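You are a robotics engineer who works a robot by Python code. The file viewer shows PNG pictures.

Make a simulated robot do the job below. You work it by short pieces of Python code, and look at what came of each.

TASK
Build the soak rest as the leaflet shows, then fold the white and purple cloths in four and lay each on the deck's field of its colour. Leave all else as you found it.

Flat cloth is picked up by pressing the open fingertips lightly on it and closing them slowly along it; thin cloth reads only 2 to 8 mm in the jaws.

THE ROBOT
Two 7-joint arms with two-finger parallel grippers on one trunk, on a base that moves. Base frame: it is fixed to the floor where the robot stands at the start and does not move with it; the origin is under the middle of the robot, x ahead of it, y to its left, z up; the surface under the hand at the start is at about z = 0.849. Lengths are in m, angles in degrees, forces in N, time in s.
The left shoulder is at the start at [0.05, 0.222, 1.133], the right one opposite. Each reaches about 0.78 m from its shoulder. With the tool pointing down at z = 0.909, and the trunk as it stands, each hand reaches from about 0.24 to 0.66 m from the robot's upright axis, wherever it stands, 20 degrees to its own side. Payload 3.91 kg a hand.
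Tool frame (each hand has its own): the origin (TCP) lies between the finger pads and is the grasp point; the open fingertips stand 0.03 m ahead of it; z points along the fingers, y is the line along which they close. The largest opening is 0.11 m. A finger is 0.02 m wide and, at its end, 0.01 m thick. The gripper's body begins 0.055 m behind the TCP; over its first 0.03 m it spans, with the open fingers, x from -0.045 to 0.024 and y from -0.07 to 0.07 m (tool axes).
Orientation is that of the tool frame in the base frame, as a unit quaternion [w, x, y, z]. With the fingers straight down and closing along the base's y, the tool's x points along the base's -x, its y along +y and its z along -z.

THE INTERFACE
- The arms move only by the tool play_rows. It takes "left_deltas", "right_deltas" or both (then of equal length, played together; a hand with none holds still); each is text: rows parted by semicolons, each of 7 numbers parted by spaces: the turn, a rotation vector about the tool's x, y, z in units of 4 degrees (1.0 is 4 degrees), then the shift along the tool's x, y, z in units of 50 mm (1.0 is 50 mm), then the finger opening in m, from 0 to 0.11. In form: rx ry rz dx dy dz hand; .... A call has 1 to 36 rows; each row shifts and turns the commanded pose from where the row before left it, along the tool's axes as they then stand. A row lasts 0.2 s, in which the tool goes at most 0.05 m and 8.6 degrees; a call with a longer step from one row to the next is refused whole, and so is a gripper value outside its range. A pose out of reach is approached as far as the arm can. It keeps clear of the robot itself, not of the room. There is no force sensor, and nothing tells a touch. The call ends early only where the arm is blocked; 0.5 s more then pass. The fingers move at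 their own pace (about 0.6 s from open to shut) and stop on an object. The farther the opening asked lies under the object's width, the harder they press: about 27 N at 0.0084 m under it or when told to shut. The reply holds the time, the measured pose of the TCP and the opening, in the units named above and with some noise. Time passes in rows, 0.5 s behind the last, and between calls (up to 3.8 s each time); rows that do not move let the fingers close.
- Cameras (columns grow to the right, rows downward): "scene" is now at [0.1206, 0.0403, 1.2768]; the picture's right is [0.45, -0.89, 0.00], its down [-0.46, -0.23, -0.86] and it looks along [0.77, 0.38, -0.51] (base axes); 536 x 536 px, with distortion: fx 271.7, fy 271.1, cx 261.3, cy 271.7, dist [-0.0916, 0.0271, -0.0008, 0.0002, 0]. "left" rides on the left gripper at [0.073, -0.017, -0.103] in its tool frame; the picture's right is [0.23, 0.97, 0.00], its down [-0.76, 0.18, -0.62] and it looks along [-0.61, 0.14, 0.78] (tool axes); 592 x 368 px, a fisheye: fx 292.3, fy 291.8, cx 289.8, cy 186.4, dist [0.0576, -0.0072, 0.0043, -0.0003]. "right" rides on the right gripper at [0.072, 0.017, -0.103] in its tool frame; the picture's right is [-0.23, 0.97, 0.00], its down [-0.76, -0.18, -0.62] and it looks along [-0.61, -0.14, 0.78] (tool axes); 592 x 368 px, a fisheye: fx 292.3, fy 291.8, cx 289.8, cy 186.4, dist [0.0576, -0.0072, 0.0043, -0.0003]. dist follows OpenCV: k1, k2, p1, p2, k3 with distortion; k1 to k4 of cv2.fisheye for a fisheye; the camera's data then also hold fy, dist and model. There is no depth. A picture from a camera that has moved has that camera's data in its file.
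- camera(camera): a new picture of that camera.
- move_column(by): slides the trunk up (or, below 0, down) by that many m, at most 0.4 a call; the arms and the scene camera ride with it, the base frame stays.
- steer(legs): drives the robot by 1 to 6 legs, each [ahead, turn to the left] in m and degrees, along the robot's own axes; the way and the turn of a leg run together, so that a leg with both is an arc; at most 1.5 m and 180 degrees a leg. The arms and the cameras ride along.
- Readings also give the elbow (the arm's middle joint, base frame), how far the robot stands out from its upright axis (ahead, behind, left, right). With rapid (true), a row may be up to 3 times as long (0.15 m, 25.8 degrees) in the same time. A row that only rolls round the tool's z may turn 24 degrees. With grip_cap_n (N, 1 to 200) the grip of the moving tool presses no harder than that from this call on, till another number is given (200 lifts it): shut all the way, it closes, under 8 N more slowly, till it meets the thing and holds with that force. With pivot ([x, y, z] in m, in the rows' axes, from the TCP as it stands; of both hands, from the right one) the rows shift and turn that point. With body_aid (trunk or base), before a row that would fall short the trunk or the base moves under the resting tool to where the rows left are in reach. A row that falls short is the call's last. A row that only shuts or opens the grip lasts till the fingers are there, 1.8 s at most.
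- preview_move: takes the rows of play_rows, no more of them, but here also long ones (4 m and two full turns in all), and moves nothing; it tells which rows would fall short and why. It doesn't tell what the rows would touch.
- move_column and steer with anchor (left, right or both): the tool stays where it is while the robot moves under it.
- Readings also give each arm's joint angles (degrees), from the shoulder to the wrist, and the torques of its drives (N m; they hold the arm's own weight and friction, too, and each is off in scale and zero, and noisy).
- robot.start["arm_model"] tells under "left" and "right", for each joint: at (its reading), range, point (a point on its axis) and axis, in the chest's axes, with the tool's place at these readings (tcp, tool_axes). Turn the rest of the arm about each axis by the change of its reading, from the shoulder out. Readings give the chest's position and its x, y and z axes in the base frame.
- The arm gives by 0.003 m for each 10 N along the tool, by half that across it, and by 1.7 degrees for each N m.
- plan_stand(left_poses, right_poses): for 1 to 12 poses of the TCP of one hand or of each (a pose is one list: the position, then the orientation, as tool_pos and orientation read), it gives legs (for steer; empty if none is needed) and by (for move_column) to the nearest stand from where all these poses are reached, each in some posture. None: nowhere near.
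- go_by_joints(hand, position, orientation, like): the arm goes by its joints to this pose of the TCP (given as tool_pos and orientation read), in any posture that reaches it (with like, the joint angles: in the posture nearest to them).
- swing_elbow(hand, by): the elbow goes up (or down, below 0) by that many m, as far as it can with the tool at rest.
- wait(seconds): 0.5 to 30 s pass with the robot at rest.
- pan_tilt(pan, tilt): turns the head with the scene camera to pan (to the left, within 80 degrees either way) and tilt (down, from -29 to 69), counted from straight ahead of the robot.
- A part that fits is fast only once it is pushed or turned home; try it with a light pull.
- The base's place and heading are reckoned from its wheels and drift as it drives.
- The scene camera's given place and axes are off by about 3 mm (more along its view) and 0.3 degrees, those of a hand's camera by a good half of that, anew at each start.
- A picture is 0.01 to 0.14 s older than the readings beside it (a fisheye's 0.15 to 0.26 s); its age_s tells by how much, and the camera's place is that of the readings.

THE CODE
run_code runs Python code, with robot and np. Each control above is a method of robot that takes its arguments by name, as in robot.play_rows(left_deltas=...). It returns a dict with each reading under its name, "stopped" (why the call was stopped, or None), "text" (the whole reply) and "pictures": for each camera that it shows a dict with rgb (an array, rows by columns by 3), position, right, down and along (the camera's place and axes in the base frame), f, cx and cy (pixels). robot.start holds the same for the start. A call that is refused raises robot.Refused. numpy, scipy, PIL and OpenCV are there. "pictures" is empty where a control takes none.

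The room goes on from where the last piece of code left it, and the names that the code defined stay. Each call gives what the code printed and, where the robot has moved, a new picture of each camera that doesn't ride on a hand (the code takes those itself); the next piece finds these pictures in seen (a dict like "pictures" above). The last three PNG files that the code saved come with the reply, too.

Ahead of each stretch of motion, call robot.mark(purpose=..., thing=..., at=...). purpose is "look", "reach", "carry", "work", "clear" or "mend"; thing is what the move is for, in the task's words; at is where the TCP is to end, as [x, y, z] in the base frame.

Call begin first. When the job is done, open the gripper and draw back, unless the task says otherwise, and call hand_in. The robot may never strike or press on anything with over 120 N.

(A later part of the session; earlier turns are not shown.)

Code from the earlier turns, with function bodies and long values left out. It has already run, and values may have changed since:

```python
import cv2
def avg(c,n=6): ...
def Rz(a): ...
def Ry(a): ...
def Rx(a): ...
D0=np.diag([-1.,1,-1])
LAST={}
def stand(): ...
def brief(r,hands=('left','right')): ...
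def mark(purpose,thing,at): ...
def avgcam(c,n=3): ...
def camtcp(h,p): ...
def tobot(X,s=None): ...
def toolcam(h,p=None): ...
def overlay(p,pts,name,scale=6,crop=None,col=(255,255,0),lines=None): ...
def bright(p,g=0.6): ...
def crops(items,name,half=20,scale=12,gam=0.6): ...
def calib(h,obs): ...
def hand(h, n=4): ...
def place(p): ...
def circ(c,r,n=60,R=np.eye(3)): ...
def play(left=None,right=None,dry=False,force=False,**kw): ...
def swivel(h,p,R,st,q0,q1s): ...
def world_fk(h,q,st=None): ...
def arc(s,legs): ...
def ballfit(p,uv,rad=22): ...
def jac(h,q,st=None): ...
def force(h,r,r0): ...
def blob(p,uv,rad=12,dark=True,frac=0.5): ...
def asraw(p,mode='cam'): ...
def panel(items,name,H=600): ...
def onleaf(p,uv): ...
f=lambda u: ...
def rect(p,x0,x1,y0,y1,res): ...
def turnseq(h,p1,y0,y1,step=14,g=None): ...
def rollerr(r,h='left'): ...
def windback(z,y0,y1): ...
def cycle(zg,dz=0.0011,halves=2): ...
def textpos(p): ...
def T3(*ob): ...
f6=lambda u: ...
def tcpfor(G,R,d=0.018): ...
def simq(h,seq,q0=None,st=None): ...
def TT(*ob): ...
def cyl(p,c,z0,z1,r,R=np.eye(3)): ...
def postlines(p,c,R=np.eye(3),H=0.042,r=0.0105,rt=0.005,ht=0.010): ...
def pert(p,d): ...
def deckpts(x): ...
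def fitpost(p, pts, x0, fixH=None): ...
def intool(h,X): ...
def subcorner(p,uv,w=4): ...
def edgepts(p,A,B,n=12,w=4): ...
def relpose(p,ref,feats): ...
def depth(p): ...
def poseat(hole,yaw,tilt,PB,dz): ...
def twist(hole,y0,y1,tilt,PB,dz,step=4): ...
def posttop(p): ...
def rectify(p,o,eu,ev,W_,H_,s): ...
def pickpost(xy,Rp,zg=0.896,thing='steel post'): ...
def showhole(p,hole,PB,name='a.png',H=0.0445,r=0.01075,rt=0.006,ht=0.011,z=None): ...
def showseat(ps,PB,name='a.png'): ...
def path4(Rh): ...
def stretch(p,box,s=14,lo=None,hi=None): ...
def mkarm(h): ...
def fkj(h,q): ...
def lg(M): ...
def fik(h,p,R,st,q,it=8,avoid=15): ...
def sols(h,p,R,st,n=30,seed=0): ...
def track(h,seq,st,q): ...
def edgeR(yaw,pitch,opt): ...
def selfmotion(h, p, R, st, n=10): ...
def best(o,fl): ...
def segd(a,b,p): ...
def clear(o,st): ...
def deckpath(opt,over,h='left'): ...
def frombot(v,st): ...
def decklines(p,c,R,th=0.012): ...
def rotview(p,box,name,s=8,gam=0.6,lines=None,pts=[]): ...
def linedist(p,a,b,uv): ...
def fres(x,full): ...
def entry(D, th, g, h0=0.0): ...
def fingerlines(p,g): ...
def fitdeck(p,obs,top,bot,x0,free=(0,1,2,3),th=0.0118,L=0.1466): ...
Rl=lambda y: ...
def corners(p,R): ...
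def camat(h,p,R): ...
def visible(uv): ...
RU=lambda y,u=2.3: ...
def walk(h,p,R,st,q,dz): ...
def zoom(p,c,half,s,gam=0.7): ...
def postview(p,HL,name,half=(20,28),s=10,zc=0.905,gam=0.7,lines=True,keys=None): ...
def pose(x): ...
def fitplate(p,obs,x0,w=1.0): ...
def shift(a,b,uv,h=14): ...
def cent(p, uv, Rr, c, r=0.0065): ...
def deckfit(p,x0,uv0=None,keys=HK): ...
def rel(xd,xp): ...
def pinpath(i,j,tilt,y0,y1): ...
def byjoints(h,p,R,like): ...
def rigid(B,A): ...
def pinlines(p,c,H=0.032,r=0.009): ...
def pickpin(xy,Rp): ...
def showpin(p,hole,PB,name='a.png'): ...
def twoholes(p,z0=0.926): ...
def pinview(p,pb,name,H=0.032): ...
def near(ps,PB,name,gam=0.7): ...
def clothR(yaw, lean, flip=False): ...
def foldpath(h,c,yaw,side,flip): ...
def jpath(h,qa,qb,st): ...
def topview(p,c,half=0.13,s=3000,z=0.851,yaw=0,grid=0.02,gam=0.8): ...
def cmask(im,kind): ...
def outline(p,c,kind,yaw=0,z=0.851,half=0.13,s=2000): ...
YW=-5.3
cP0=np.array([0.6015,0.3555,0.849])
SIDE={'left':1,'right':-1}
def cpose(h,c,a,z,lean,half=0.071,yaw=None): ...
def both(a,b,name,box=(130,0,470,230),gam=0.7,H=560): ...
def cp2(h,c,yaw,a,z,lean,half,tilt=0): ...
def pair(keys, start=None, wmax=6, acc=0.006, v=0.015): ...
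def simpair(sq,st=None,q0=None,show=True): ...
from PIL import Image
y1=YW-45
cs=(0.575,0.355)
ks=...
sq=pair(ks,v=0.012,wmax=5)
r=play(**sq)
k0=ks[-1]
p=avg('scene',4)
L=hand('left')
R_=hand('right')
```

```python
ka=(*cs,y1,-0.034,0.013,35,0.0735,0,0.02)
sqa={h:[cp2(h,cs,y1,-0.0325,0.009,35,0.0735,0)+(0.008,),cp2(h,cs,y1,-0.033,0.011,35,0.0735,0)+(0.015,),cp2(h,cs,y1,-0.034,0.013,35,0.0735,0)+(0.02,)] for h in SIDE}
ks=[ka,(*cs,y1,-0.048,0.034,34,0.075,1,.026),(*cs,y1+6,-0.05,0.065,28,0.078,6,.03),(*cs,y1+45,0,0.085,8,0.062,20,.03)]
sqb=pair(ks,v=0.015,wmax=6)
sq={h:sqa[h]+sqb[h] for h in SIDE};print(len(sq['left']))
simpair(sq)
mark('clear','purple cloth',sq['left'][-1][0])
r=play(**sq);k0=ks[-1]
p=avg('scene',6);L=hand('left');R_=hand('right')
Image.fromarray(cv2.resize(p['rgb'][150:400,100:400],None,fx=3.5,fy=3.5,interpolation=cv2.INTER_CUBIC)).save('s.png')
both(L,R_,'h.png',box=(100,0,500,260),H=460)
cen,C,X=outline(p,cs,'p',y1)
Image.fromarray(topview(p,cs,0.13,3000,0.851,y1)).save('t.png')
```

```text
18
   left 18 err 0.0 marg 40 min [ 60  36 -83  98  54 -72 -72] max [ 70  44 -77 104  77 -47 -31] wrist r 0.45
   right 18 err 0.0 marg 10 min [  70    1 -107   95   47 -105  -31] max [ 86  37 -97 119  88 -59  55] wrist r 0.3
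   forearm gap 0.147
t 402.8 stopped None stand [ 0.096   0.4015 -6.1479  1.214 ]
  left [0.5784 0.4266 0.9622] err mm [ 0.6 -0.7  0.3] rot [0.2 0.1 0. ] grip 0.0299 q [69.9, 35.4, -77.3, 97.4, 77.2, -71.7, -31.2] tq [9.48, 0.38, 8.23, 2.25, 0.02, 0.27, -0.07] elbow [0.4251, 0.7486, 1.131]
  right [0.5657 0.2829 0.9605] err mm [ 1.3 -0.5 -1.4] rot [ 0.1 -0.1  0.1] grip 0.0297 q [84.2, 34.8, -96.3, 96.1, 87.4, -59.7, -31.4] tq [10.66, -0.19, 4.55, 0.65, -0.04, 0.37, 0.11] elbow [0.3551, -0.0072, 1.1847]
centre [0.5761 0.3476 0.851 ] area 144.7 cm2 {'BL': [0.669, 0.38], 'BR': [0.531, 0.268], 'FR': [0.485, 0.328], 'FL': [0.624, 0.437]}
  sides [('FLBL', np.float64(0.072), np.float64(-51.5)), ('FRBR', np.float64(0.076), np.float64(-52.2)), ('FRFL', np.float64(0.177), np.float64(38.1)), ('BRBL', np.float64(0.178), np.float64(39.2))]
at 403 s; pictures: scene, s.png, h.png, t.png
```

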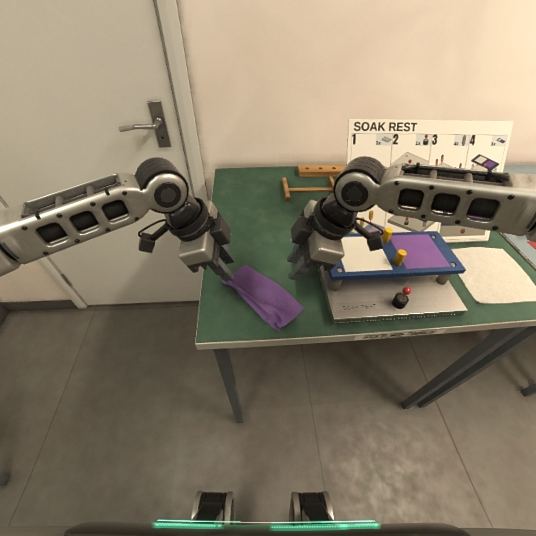

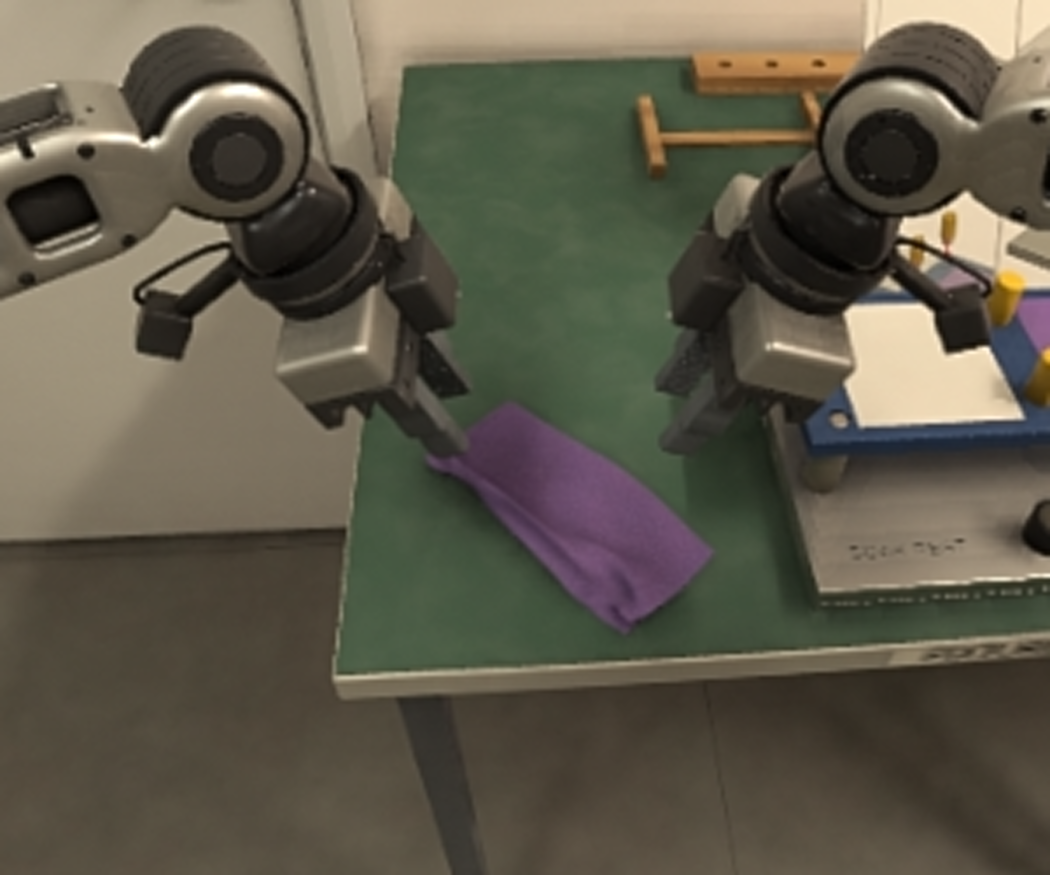

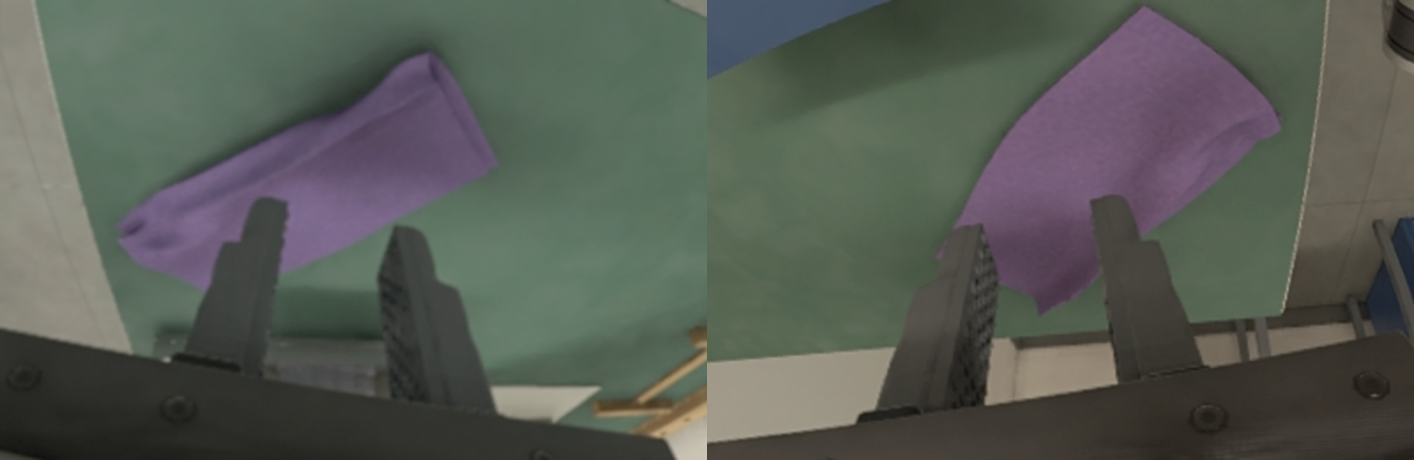

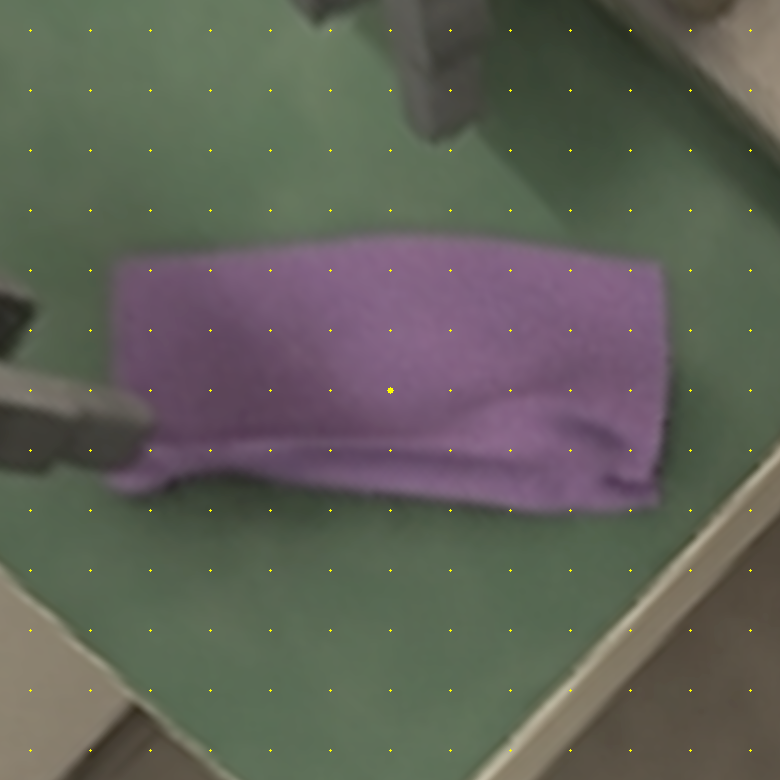

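```python
ims=[topview(q,cs,0.12,2200,0.852,y1) for q in (L,R_)]
Image.fromarray(np.hstack(ims)).save('t.png')
for q in (L,R_): outline(q,cs,'p',y1,0.852)
c2=(0.577,0.347);y2=38.7
for tilt in (16,19,22):
    ks=[k0,(*c2,y2-10,0,0.06,0,0.035,tilt+2,.03),(*c2,y2,0,0.03,0,0.026,tilt,.03),(*c2,y2,0,0.008,0,0.026,tilt,.03)]
    sq=pair(ks);simpair(sq);play(**sq,dry=True)
```

```text
centre [0.5756 0.3564 0.852 ] area 127.1 cm2 {'BL': [0.666, 0.386], 'BR': [0.524, 0.274], 'FR': [0.481, 0.318], 'FL': [0.619, 0.437]}
  sides [('FLBL', np.float64(0.07), np.float64(-47.8)), ('FRBR', np.float64(0.061), np.float64(-45.6)), ('FRFL', np.float64(0.183), np.float64(40.8)), ('BRBL', np.float64(0.181), np.float64(38.1))]
centre [0.5693 0.3514 0.852 ] area 136.3 cm2 {'BL': [0.643, 0.361], 'BR': [0.53, 0.269], 'FR': [0.483, 0.332], 'FL': [0.626, 0.452]}
  sides [('FLBL', np.float64(0.092), np.float64(-79.1)), ('FRBR', np.float64(0.079), np.float64(-53.2)), ('FRFL', np.float64(0.187), np.float64(40.0)), ('BRBL', np.float64(0.146), np.float64(39.1))]
   left 12 err 0.0 marg 39 min [ 63  23 -82  93  58 -76 -28] max [ 70  36 -77  99  77 -72  25] wrist r 0.43
   right 12 err 0.0 marg 32 min [ 77   9 -96  54  90 -78 -93] max [ 84  34 -94  94 103 -61 -35] wrist r 0.48
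   forearm gap 0.173
12 rows; every row is in reach
   left 12 err 0.0 marg 41 min [ 61  25 -82  95  56 -74 -28] max [ 70  36 -77 101  77 -71  26] wrist r 0.42
   right 12 err 0.0 marg 32 min [ 76   9 -96  51  90 -79 -96] max [ 84  34 -93  94 105 -60 -35] wrist r 0.48
   forearm gap 0.194
12 rows; every row is in reach
   left 12 err 0.0 marg 41 min [ 60  26 -81  98  53 -71 -29] max [ 69  36 -77 103  77 -68  27] wrist r 0.41
   right 12 err 0.0 marg 31 min [ 75   8 -96  48  90 -80 -99] max [ 84  34 -92  94 108 -60 -36] wrist r 0.48
   forearm gap 0.215
12 rows; every row is in reach
at 403 s; pictures: scene, t.png
```

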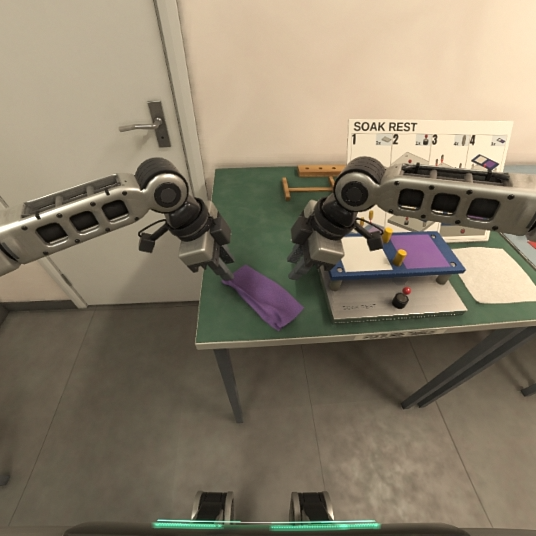

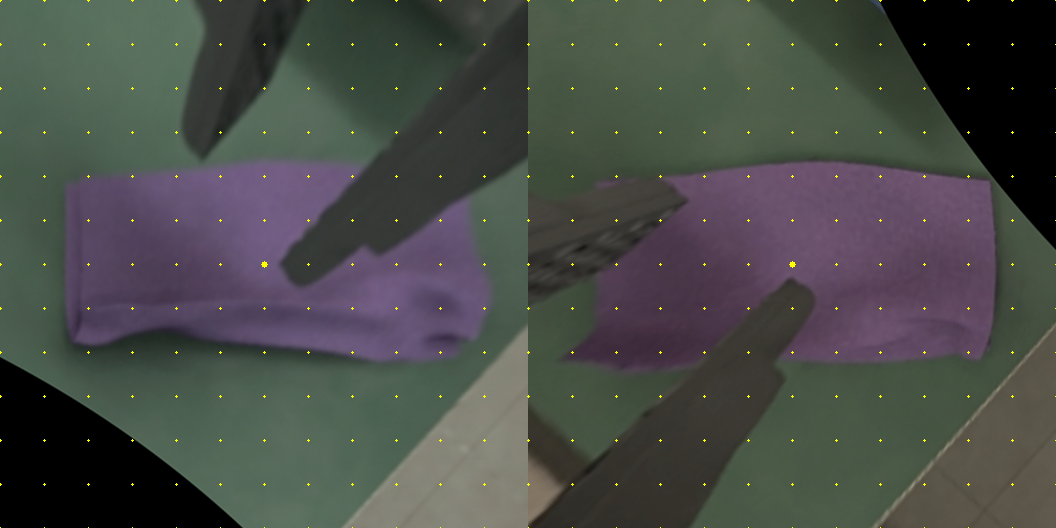

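```python
c2=(0.578,0.351);y2=39.2
ks=[k0,(*c2,y2-12,0,0.06,0,0.035,20,.03),(*c2,y2,0,0.03,0,0.024,19,.03),(*c2,y2,0,0.011,0,0.024,19,.03)]
sq=pair(ks)
mark('reach','purple cloth',sq['left'][-1][0])
r0=play(**sq);k0=ks[-1]
p=avg('scene',4);L=hand('left');R_=hand('right')
Image.fromarray(cv2.resize(p['rgb'][150:400,100:400],None,fx=3.5,fy=3.5,interpolation=cv2.INTER_CUBIC)).save('s.png')
both(L,R_,'h.png',box=(100,0,500,260),H=460)
Image.fromarray(np.hstack([topview(q,c2,0.12,2200,0.852,y2) for q in (L,R_)])).save('t.png')
```

```text
t 405.7 stopped None stand [ 0.0963  0.4019 -6.1479  1.2133]
  left [0.5565 0.377  0.8874] err mm [-0.2 -0.2 -1. ] rot [-0.   0.3 -0.1] grip 0.0299 q [62.1, 24.7, -81.7, 95.4, 56.5, -71.4, 25.8] tq [9.29, -0.28, 8.34, 3.19, -0.05, 0.15, -0.01] elbow [0.4256, 0.6976, 1.0827]
  right [0.5988 0.3263 0.8866] err mm [-0.5  1.5 -1.8] rot [-0.1 -0.2 -0.1] grip 0.0297 q [76.1, 8.5, -94.9, 51.5, 102.6, -77.1, -95.3] tq [12.82, -0.73, 3.48, 0.79, 0.29, -0.13, 0.07] elbow [0.4067, 0.1224, 1.1398]
at 406 s; pictures: scene, s.png, h.png, t.png
```

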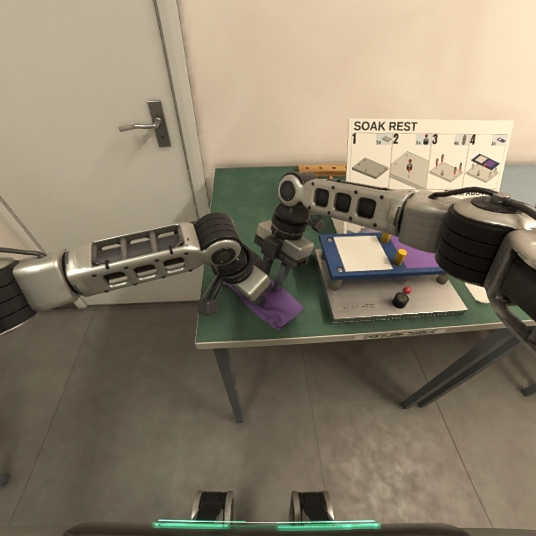

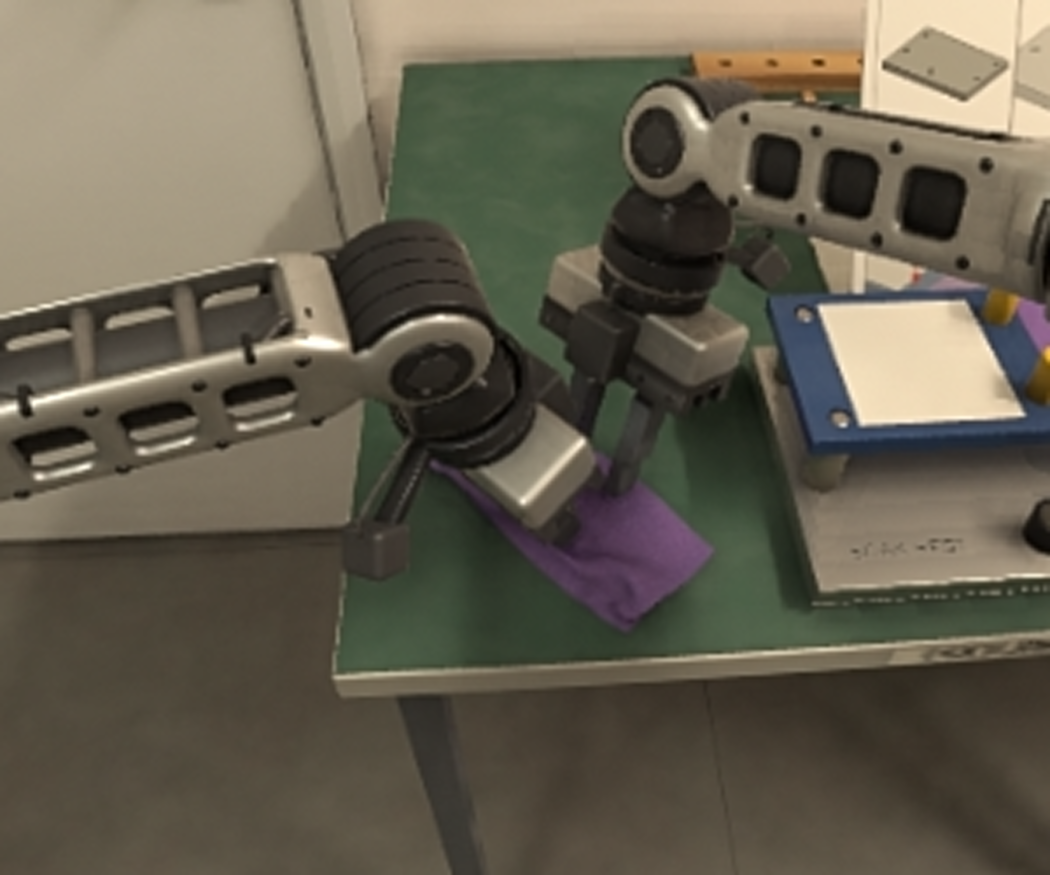

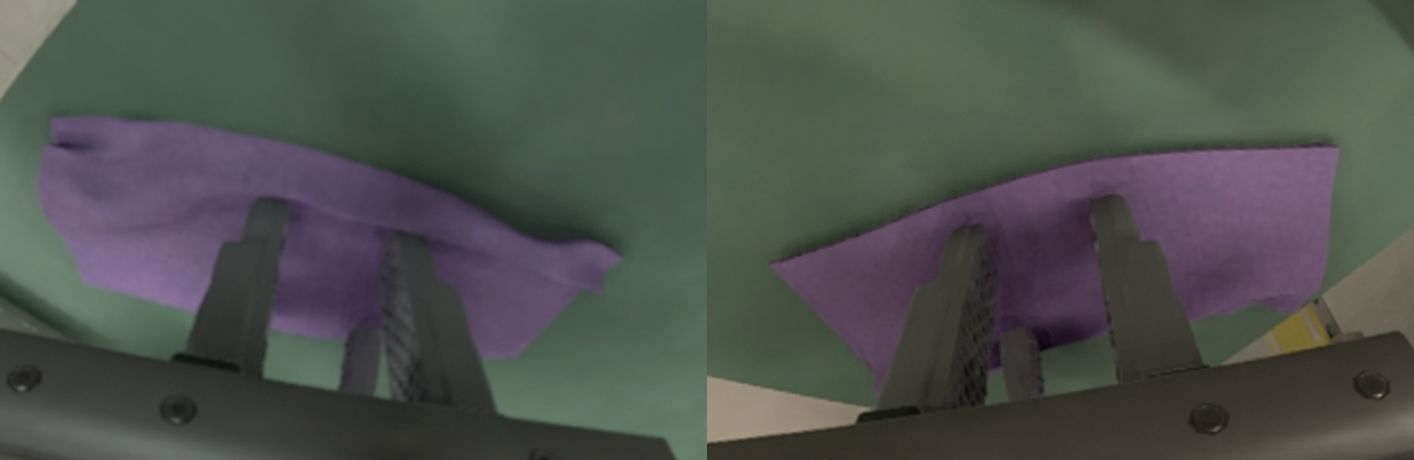

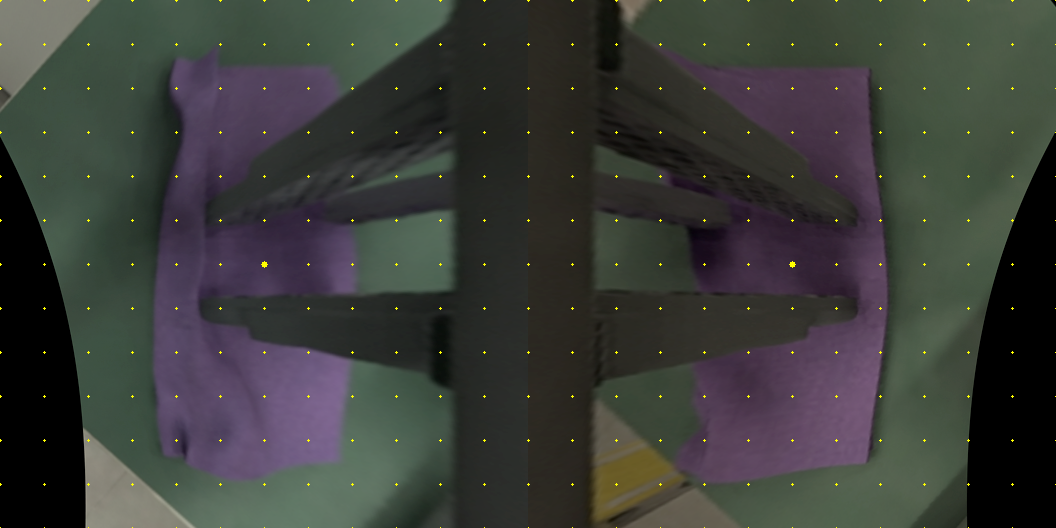

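```python
mark('reach','purple cloth',cp2('left',c2,y2,0,0.005,0.0255,19)[0] if False else cp2('left',c2,y2,0,0.005,0,0.0255,19)[0])
sq={h:[cp2(h,c2,y2,0,z,0,0.0255,19)+(0.03,) for z in (0.008,0.0055)] for h in SIDE}
r1=play(**sq);k0=(*c2,y2,0,0.0055,0,0.0255,19,0.03)
for h in SIDE: print(h,np.round(force(h,r1,r0),1))
L=hand('left');R_=hand('right');both(L,R_,'h.png',box=(100,0,500,260),H=460)
```

```text
t 406.4 stopped None stand [ 0.0958  0.4018 -6.1485  1.2134]
  left [0.5541 0.3766 0.8835] err mm [-1.6 -1.7  0.6] rot [-0.  0.  0.] grip 0.0298 q [61.5, 25.1, -81.9, 95.4, 56.0, -70.8, 25.7] tq [8.04, -0.3, 6.94, 1.99, -0.15, 0.04, -0.04] elbow [0.423, 0.6971, 1.083]
  right [0.5996 0.3236 0.8834] err mm [-0.7 -0.1  0.5] rot [ 0.  -0.3 -0.1] grip 0.0297 q [75.6, 8.3, -94.8, 50.6, 102.4, -76.9, -96.1] tq [11.4, -1.18, 2.74, 0.71, 0.12, 0.08, 0.07] elbow [0.4041, 0.1194, 1.1392]
left [ 2.3 -1.9 -5.6]
right [ 0.8  1.2 -3.7]
at 406 s; pictures: scene, h.png
```

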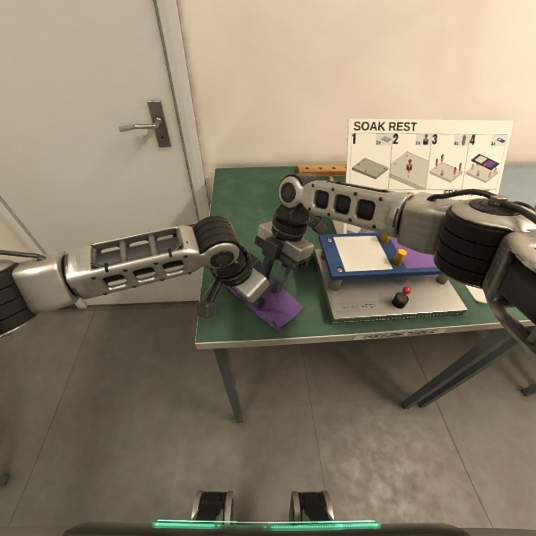

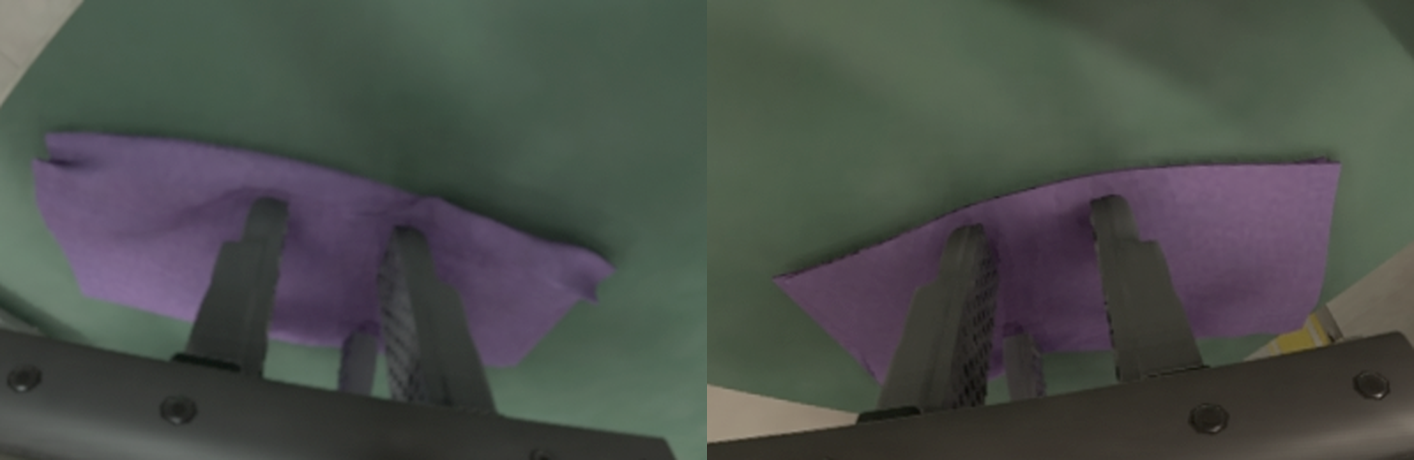

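```python
mark('work','purple cloth',cp2('left',c2,y2,0,0.0045,0,0.0255,19)[0])
sq={h:[cp2(h,c2,y2,0,0.0045,0,0.0255,19)+(g,) for g in (0.026,0.022,0.018,0.014,0.010,0.005,0.0,0.0)] for h in SIDE}
r2=play(**sq);k0=(*c2,y2,0,0.0045,0,0.0255,19,0.0)
for h in SIDE: print(h,np.round(force(h,r2,r0),1))
L=hand('left');R_=hand('right');both(L,R_,'h.png',box=(100,0,500,260),H=460)
```

```text
t 409.6 stopped None stand [ 0.0957  0.4018 -6.1479  1.2112]
  left [0.5548 0.3781 0.8835] err mm [-0.9 -0.2  1.6] rot [-0.1 -0.2  0.1] grip 0.0021 q [61.4, 25.2, -81.8, 95.5, 55.8, -70.7, 25.9] tq [7.31, 0.04, 5.97, 2.55, -0.05, 0.11, 0.03] elbow [0.4237, 0.6971, 1.082]
  right [0.6001 0.3232 0.8833] err mm [-0.2 -0.5  1.4] rot [-0.1 -0.3 -0. ] grip 0.0021 q [75.5, 8.2, -94.6, 50.3, 102.3, -77.0, -96.4] tq [11.08, -1.82, 2.89, 0.22, 0.1, 0.05, 0.04] elbow [0.405, 0.1234, 1.1364]
left [ 0.1 -0.5 -5.8]
right [ 2.1  2.4 -5.1]
at 410 s; pictures: scene, h.png
```

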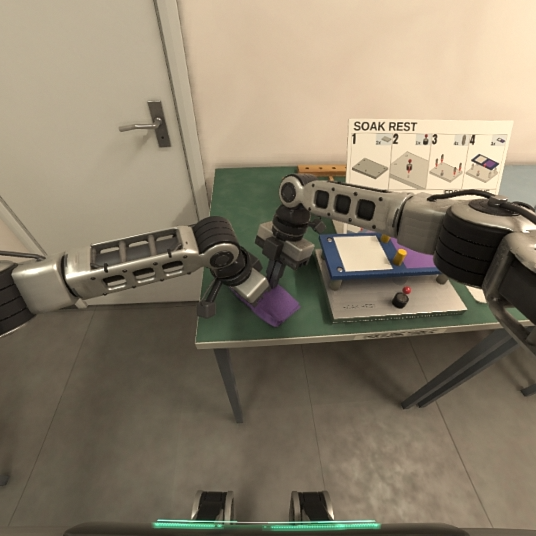

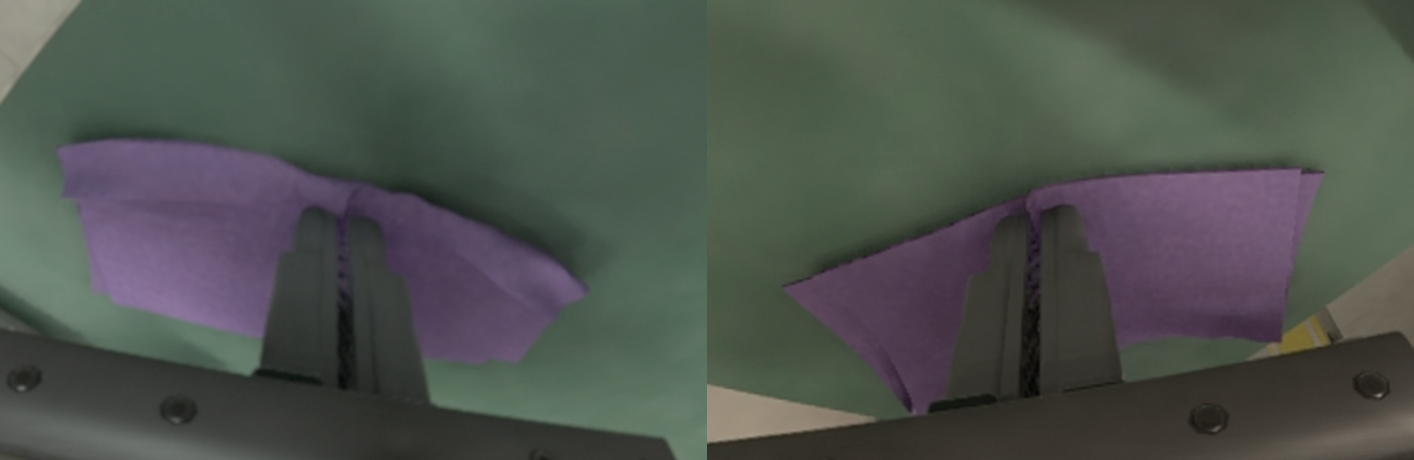

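```python
L=hand('left',8);R_=hand('right',8)
Image.fromarray(np.hstack([topview(q,c2,0.11,3000,0.852,y2,0.01) for q in (L,R_)])).save('t.png')
both(L,R_,'h.png',box=(240,80,340,170),H=600)
```

```text
at 410 s; pictures: t.png, h.png
```

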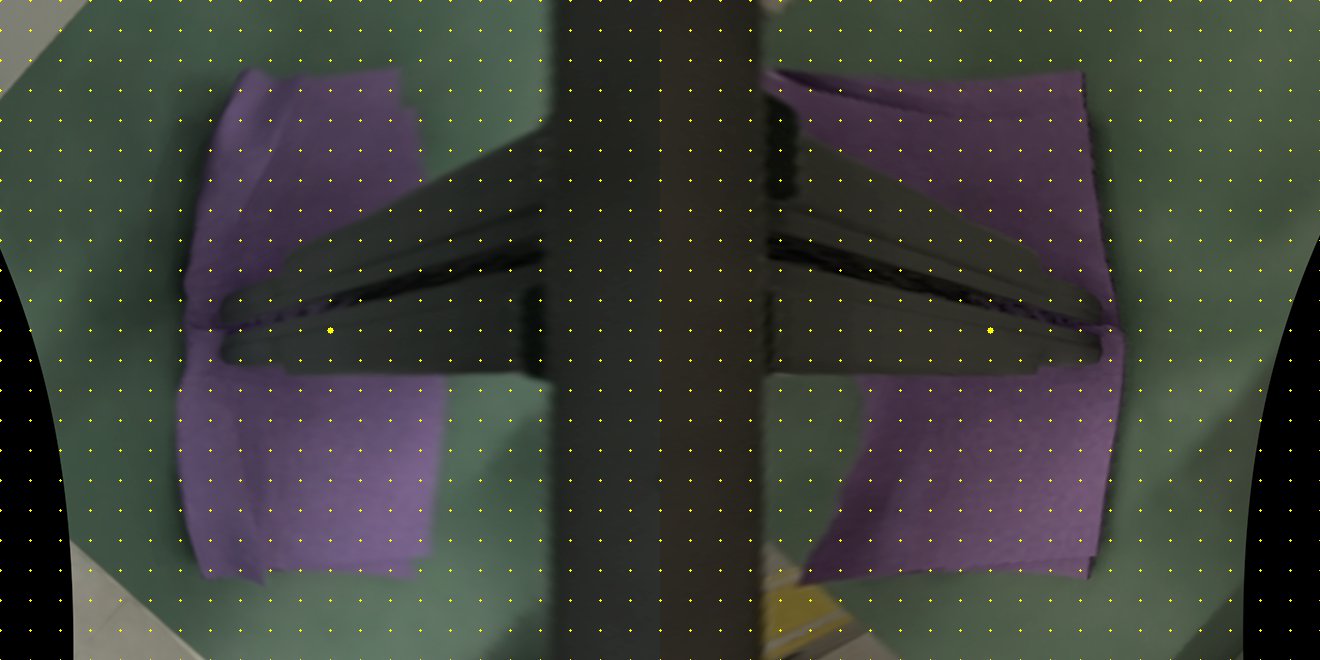

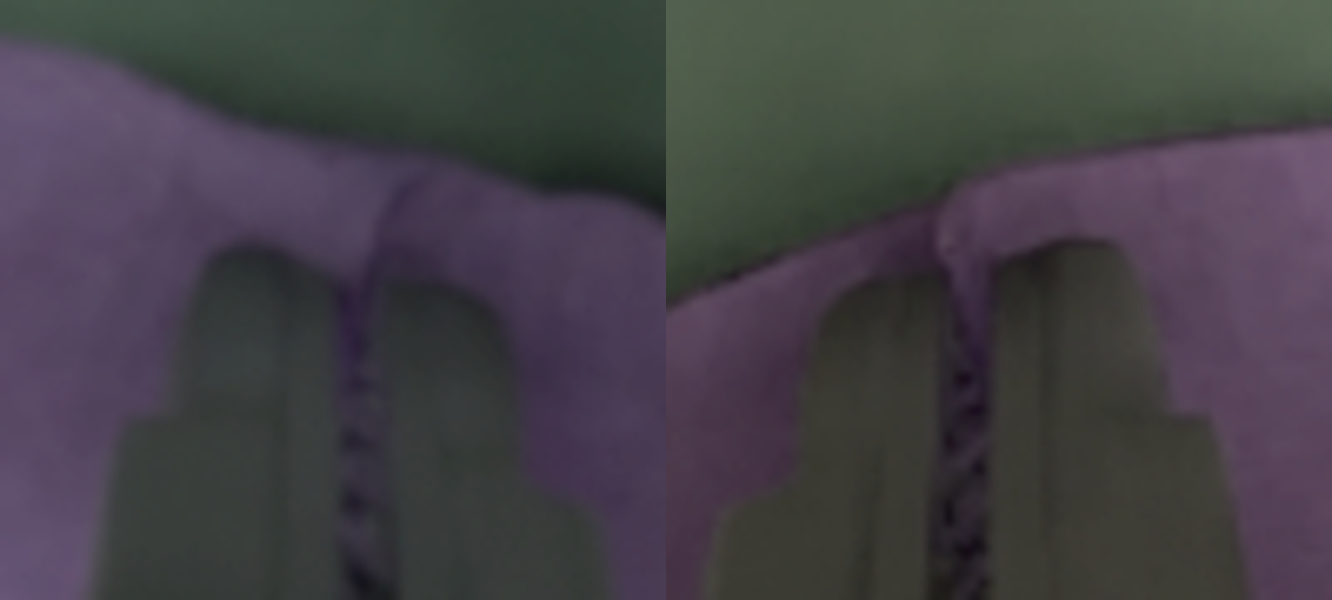

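```python
mark('work','purple cloth',cp2('left',c2,y2,0,0.028,0,0.0255,19)[0])
sq={h:[cp2(h,c2,y2,0,z,0,0.0255,19)+(0,) for z in (0.008,0.014,0.022,0.028)] for h in SIDE}
r2=play(**sq);k0=(*c2,y2,0,0.028,0,0.0255,19,0.0)
p=avg('scene',6);L=hand('left');R_=hand('right');both(L,R_,'h.png',box=(150,20,450,230),H=480)
Image.fromarray(cv2.resize(p['rgb'][240:350,200:330],None,fx=7,fy=7,interpolation=cv2.INTER_CUBIC)).save('s.png')
```

```text
t 410.8 stopped None stand [ 0.0952  0.4023 -6.1422  1.212 ]
  left [0.5551 0.3785 0.905 ] err mm [-0.6  0.2 -0.4] rot [-0.1  0.1 -0. ] grip 0.0018 q [63.2, 25.5, -80.4, 97.4, 57.6, -73.5, 26.4] tq [9.2, -0.38, 8.27, 2.94, -0.06, 0.2, -0.04] elbow [0.4277, 0.6981, 1.0889]
  right [0.6004 0.323  0.9058] err mm [ 0.1 -0.7  0.4] rot [ 0.  -0.3  0. ] grip 0.0021 q [77.5, 9.5, -93.5, 53.3, 102.4, -78.9, -94.3] tq [12.28, -1.15, 3.49, 0.01, 0.31, -0.13, 0.06] elbow [0.4051, 0.1163, 1.1463]
at 411 s; pictures: scene, h.png, s.png
```

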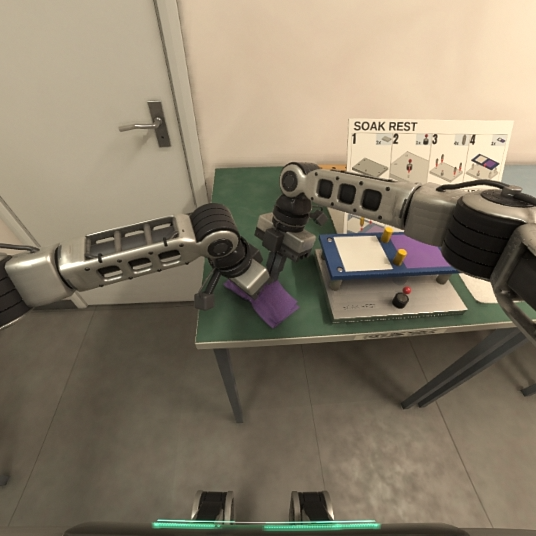

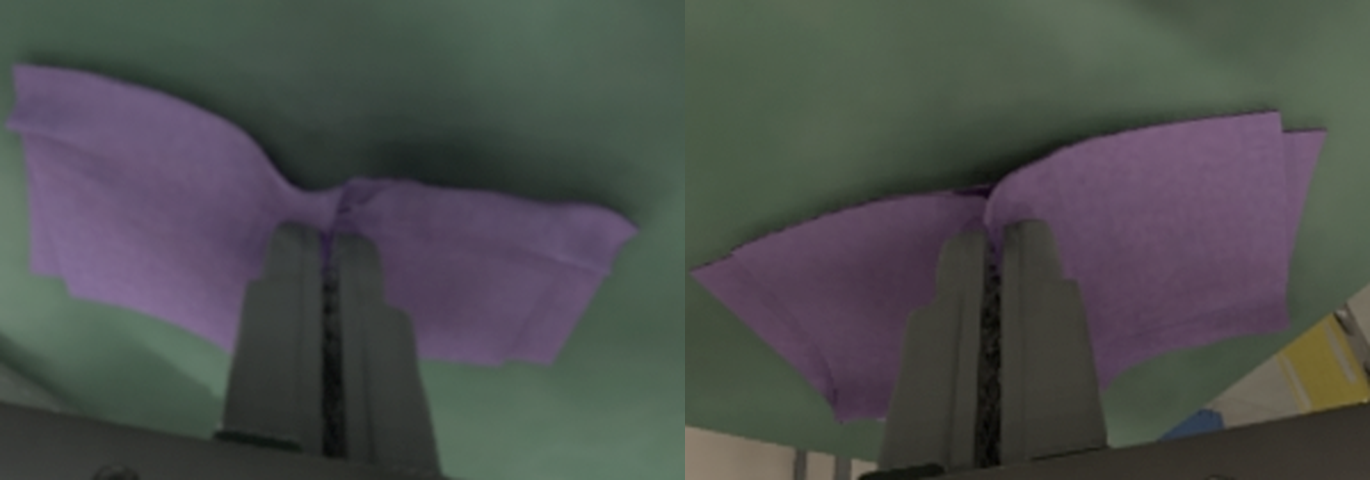

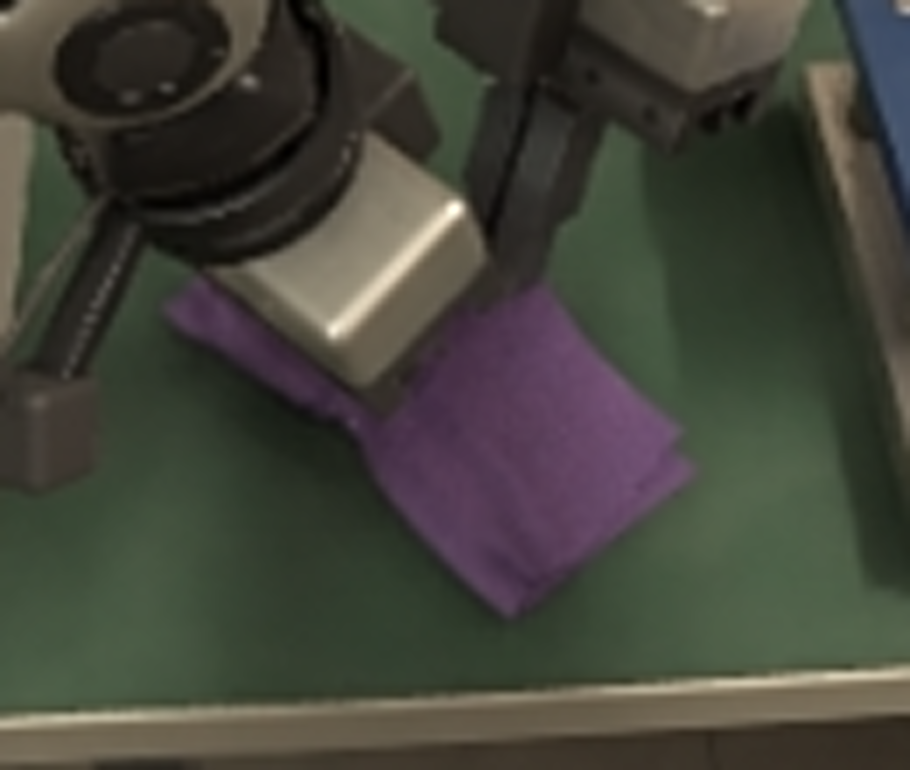

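```python
L=hand('left',8);R_=hand('right',8)
Image.fromarray(np.hstack([topview(q,c2,0.11,3000,0.851,y2,0.01,0.6) for q in (L,R_)])).save('t.png')
both(L,R_,'h.png',box=(230,60,350,160),H=560,gam=0.55)
```

```text
at 411 s; pictures: t.png, h.png
```

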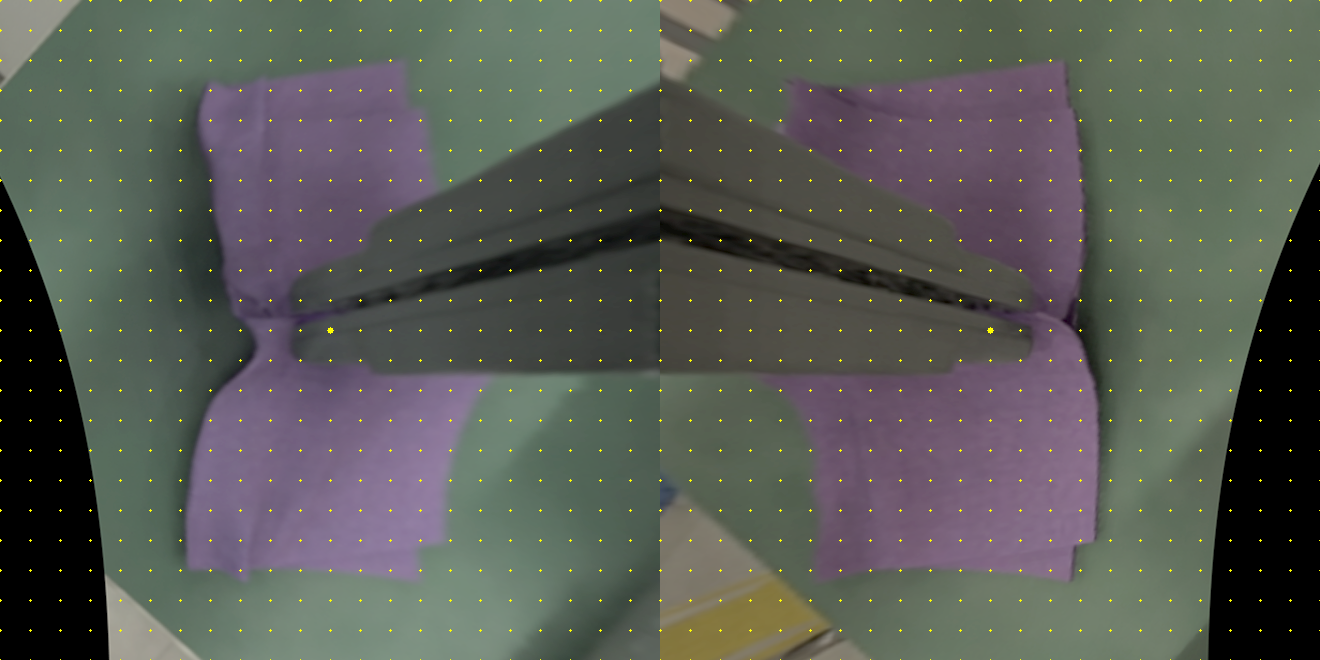

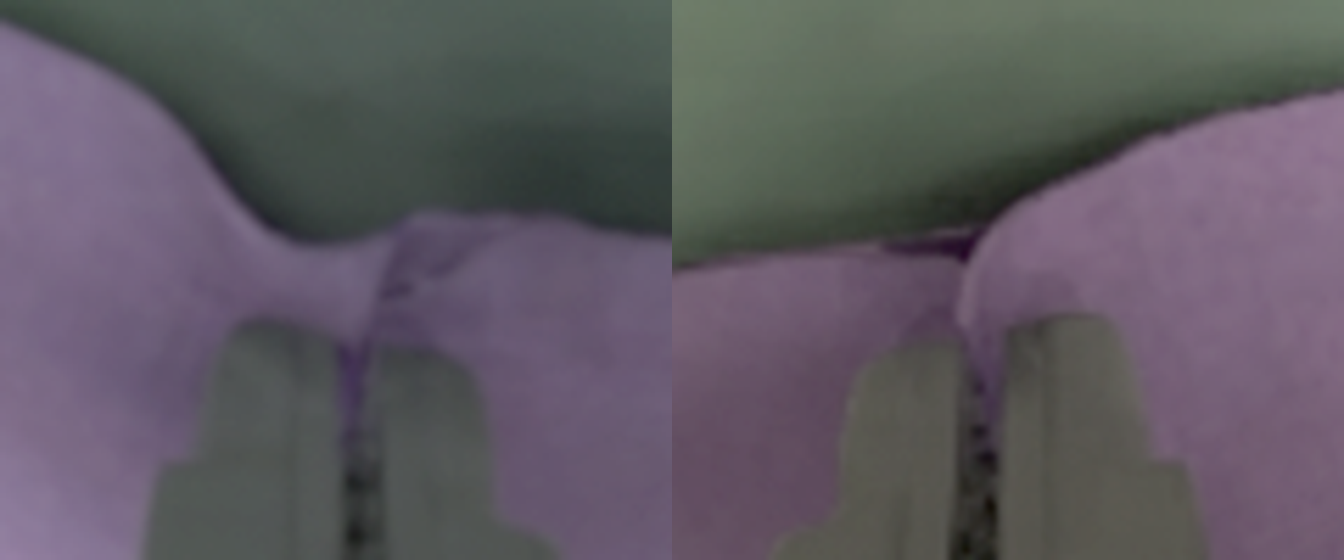

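```python
def solo(h,keys,**kw): return pair(keys,**kw)[h]
mark('mend','purple cloth',cp2('left',c2,y2,0,0.052,0,0.036,21)[0])
sR=[cp2('right',c2,y2,0,0.028,0,0.0255,19)+(g,) for g in (0.015,0.035)]+[cp2('right',c2,y2,0,z,0,hf,t)+(0.055,) for z,hf,t in ((0.03,0.0245,20),(0.033,0.022,22),(0.036,0.019,24),(0.038,0.016,25),(0.038,0.015,26))]
sL=[cp2('left',c2,y2,0,0.028,0,0.0255,19)+(0,)]*2+[cp2('left',c2,y2,0,z,0,hf,t)+(0,) for z,hf,t in ((0.031,0.0265,19),(0.037,0.029,20),(0.044,0.032,20.5),(0.05,0.035,21),(0.052,0.036,21))]
r=play(left=sL,right=sR)
def look3(c=None,yaw=None,sbox=(200,240,330,350)):
    global p,L,R_
    p=avg('scene',6);L=hand('left',6);R_=hand('right',6);both(L,R_,'h.png',box=(150,20,450,230),H=480,gam=0.6)
    Image.fromarray(cv2.resize(p['rgb'][sbox[1]:sbox[3],sbox[0]:sbox[2]],None,fx=900/(sbox[2]-sbox[0]),fy=900/(sbox[2]-sbox[0]),interpolation=cv2.INTER_CUBIC)).save('s.png')
    if c is not None: Image.fromarray(np.hstack([topview(q,c,0.11,3000,0.851,yaw,0.01,0.6) for q in (L,R_)])).save('t.png')
look3(c2,y2)
```

```text
t 413.0 stopped None stand [ 0.0952  0.4022 -6.1479  1.212 ]
  left [0.549  0.387  0.9282] err mm [ 0.5 -0.2 -0.8] rot [0.2 0.1 0.1] grip 0.0018 q [64.1, 28.7, -78.7, 103.1, 58.0, -74.8, 28.0] tq [8.92, -0.95, 8.11, 2.33, -0.19, 0.21, -0.05] elbow [0.4251, 0.7195, 1.0976]
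  right [0.5958 0.3289 0.9126] err mm [ 0.  -0.3 -1.4] rot [ 0.1 -0.1 -0.1] grip 0.0551 q [76.0, 9.1, -89.9, 49.3, 107.0, -82.2, -98.5] tq [12.05, -1.54, 3.23, 0.31, 0.26, 0.0, 0.03] elbow [0.4065, 0.1174, 1.1409]
at 413 s; pictures: scene, h.png, s.png, t.png
```

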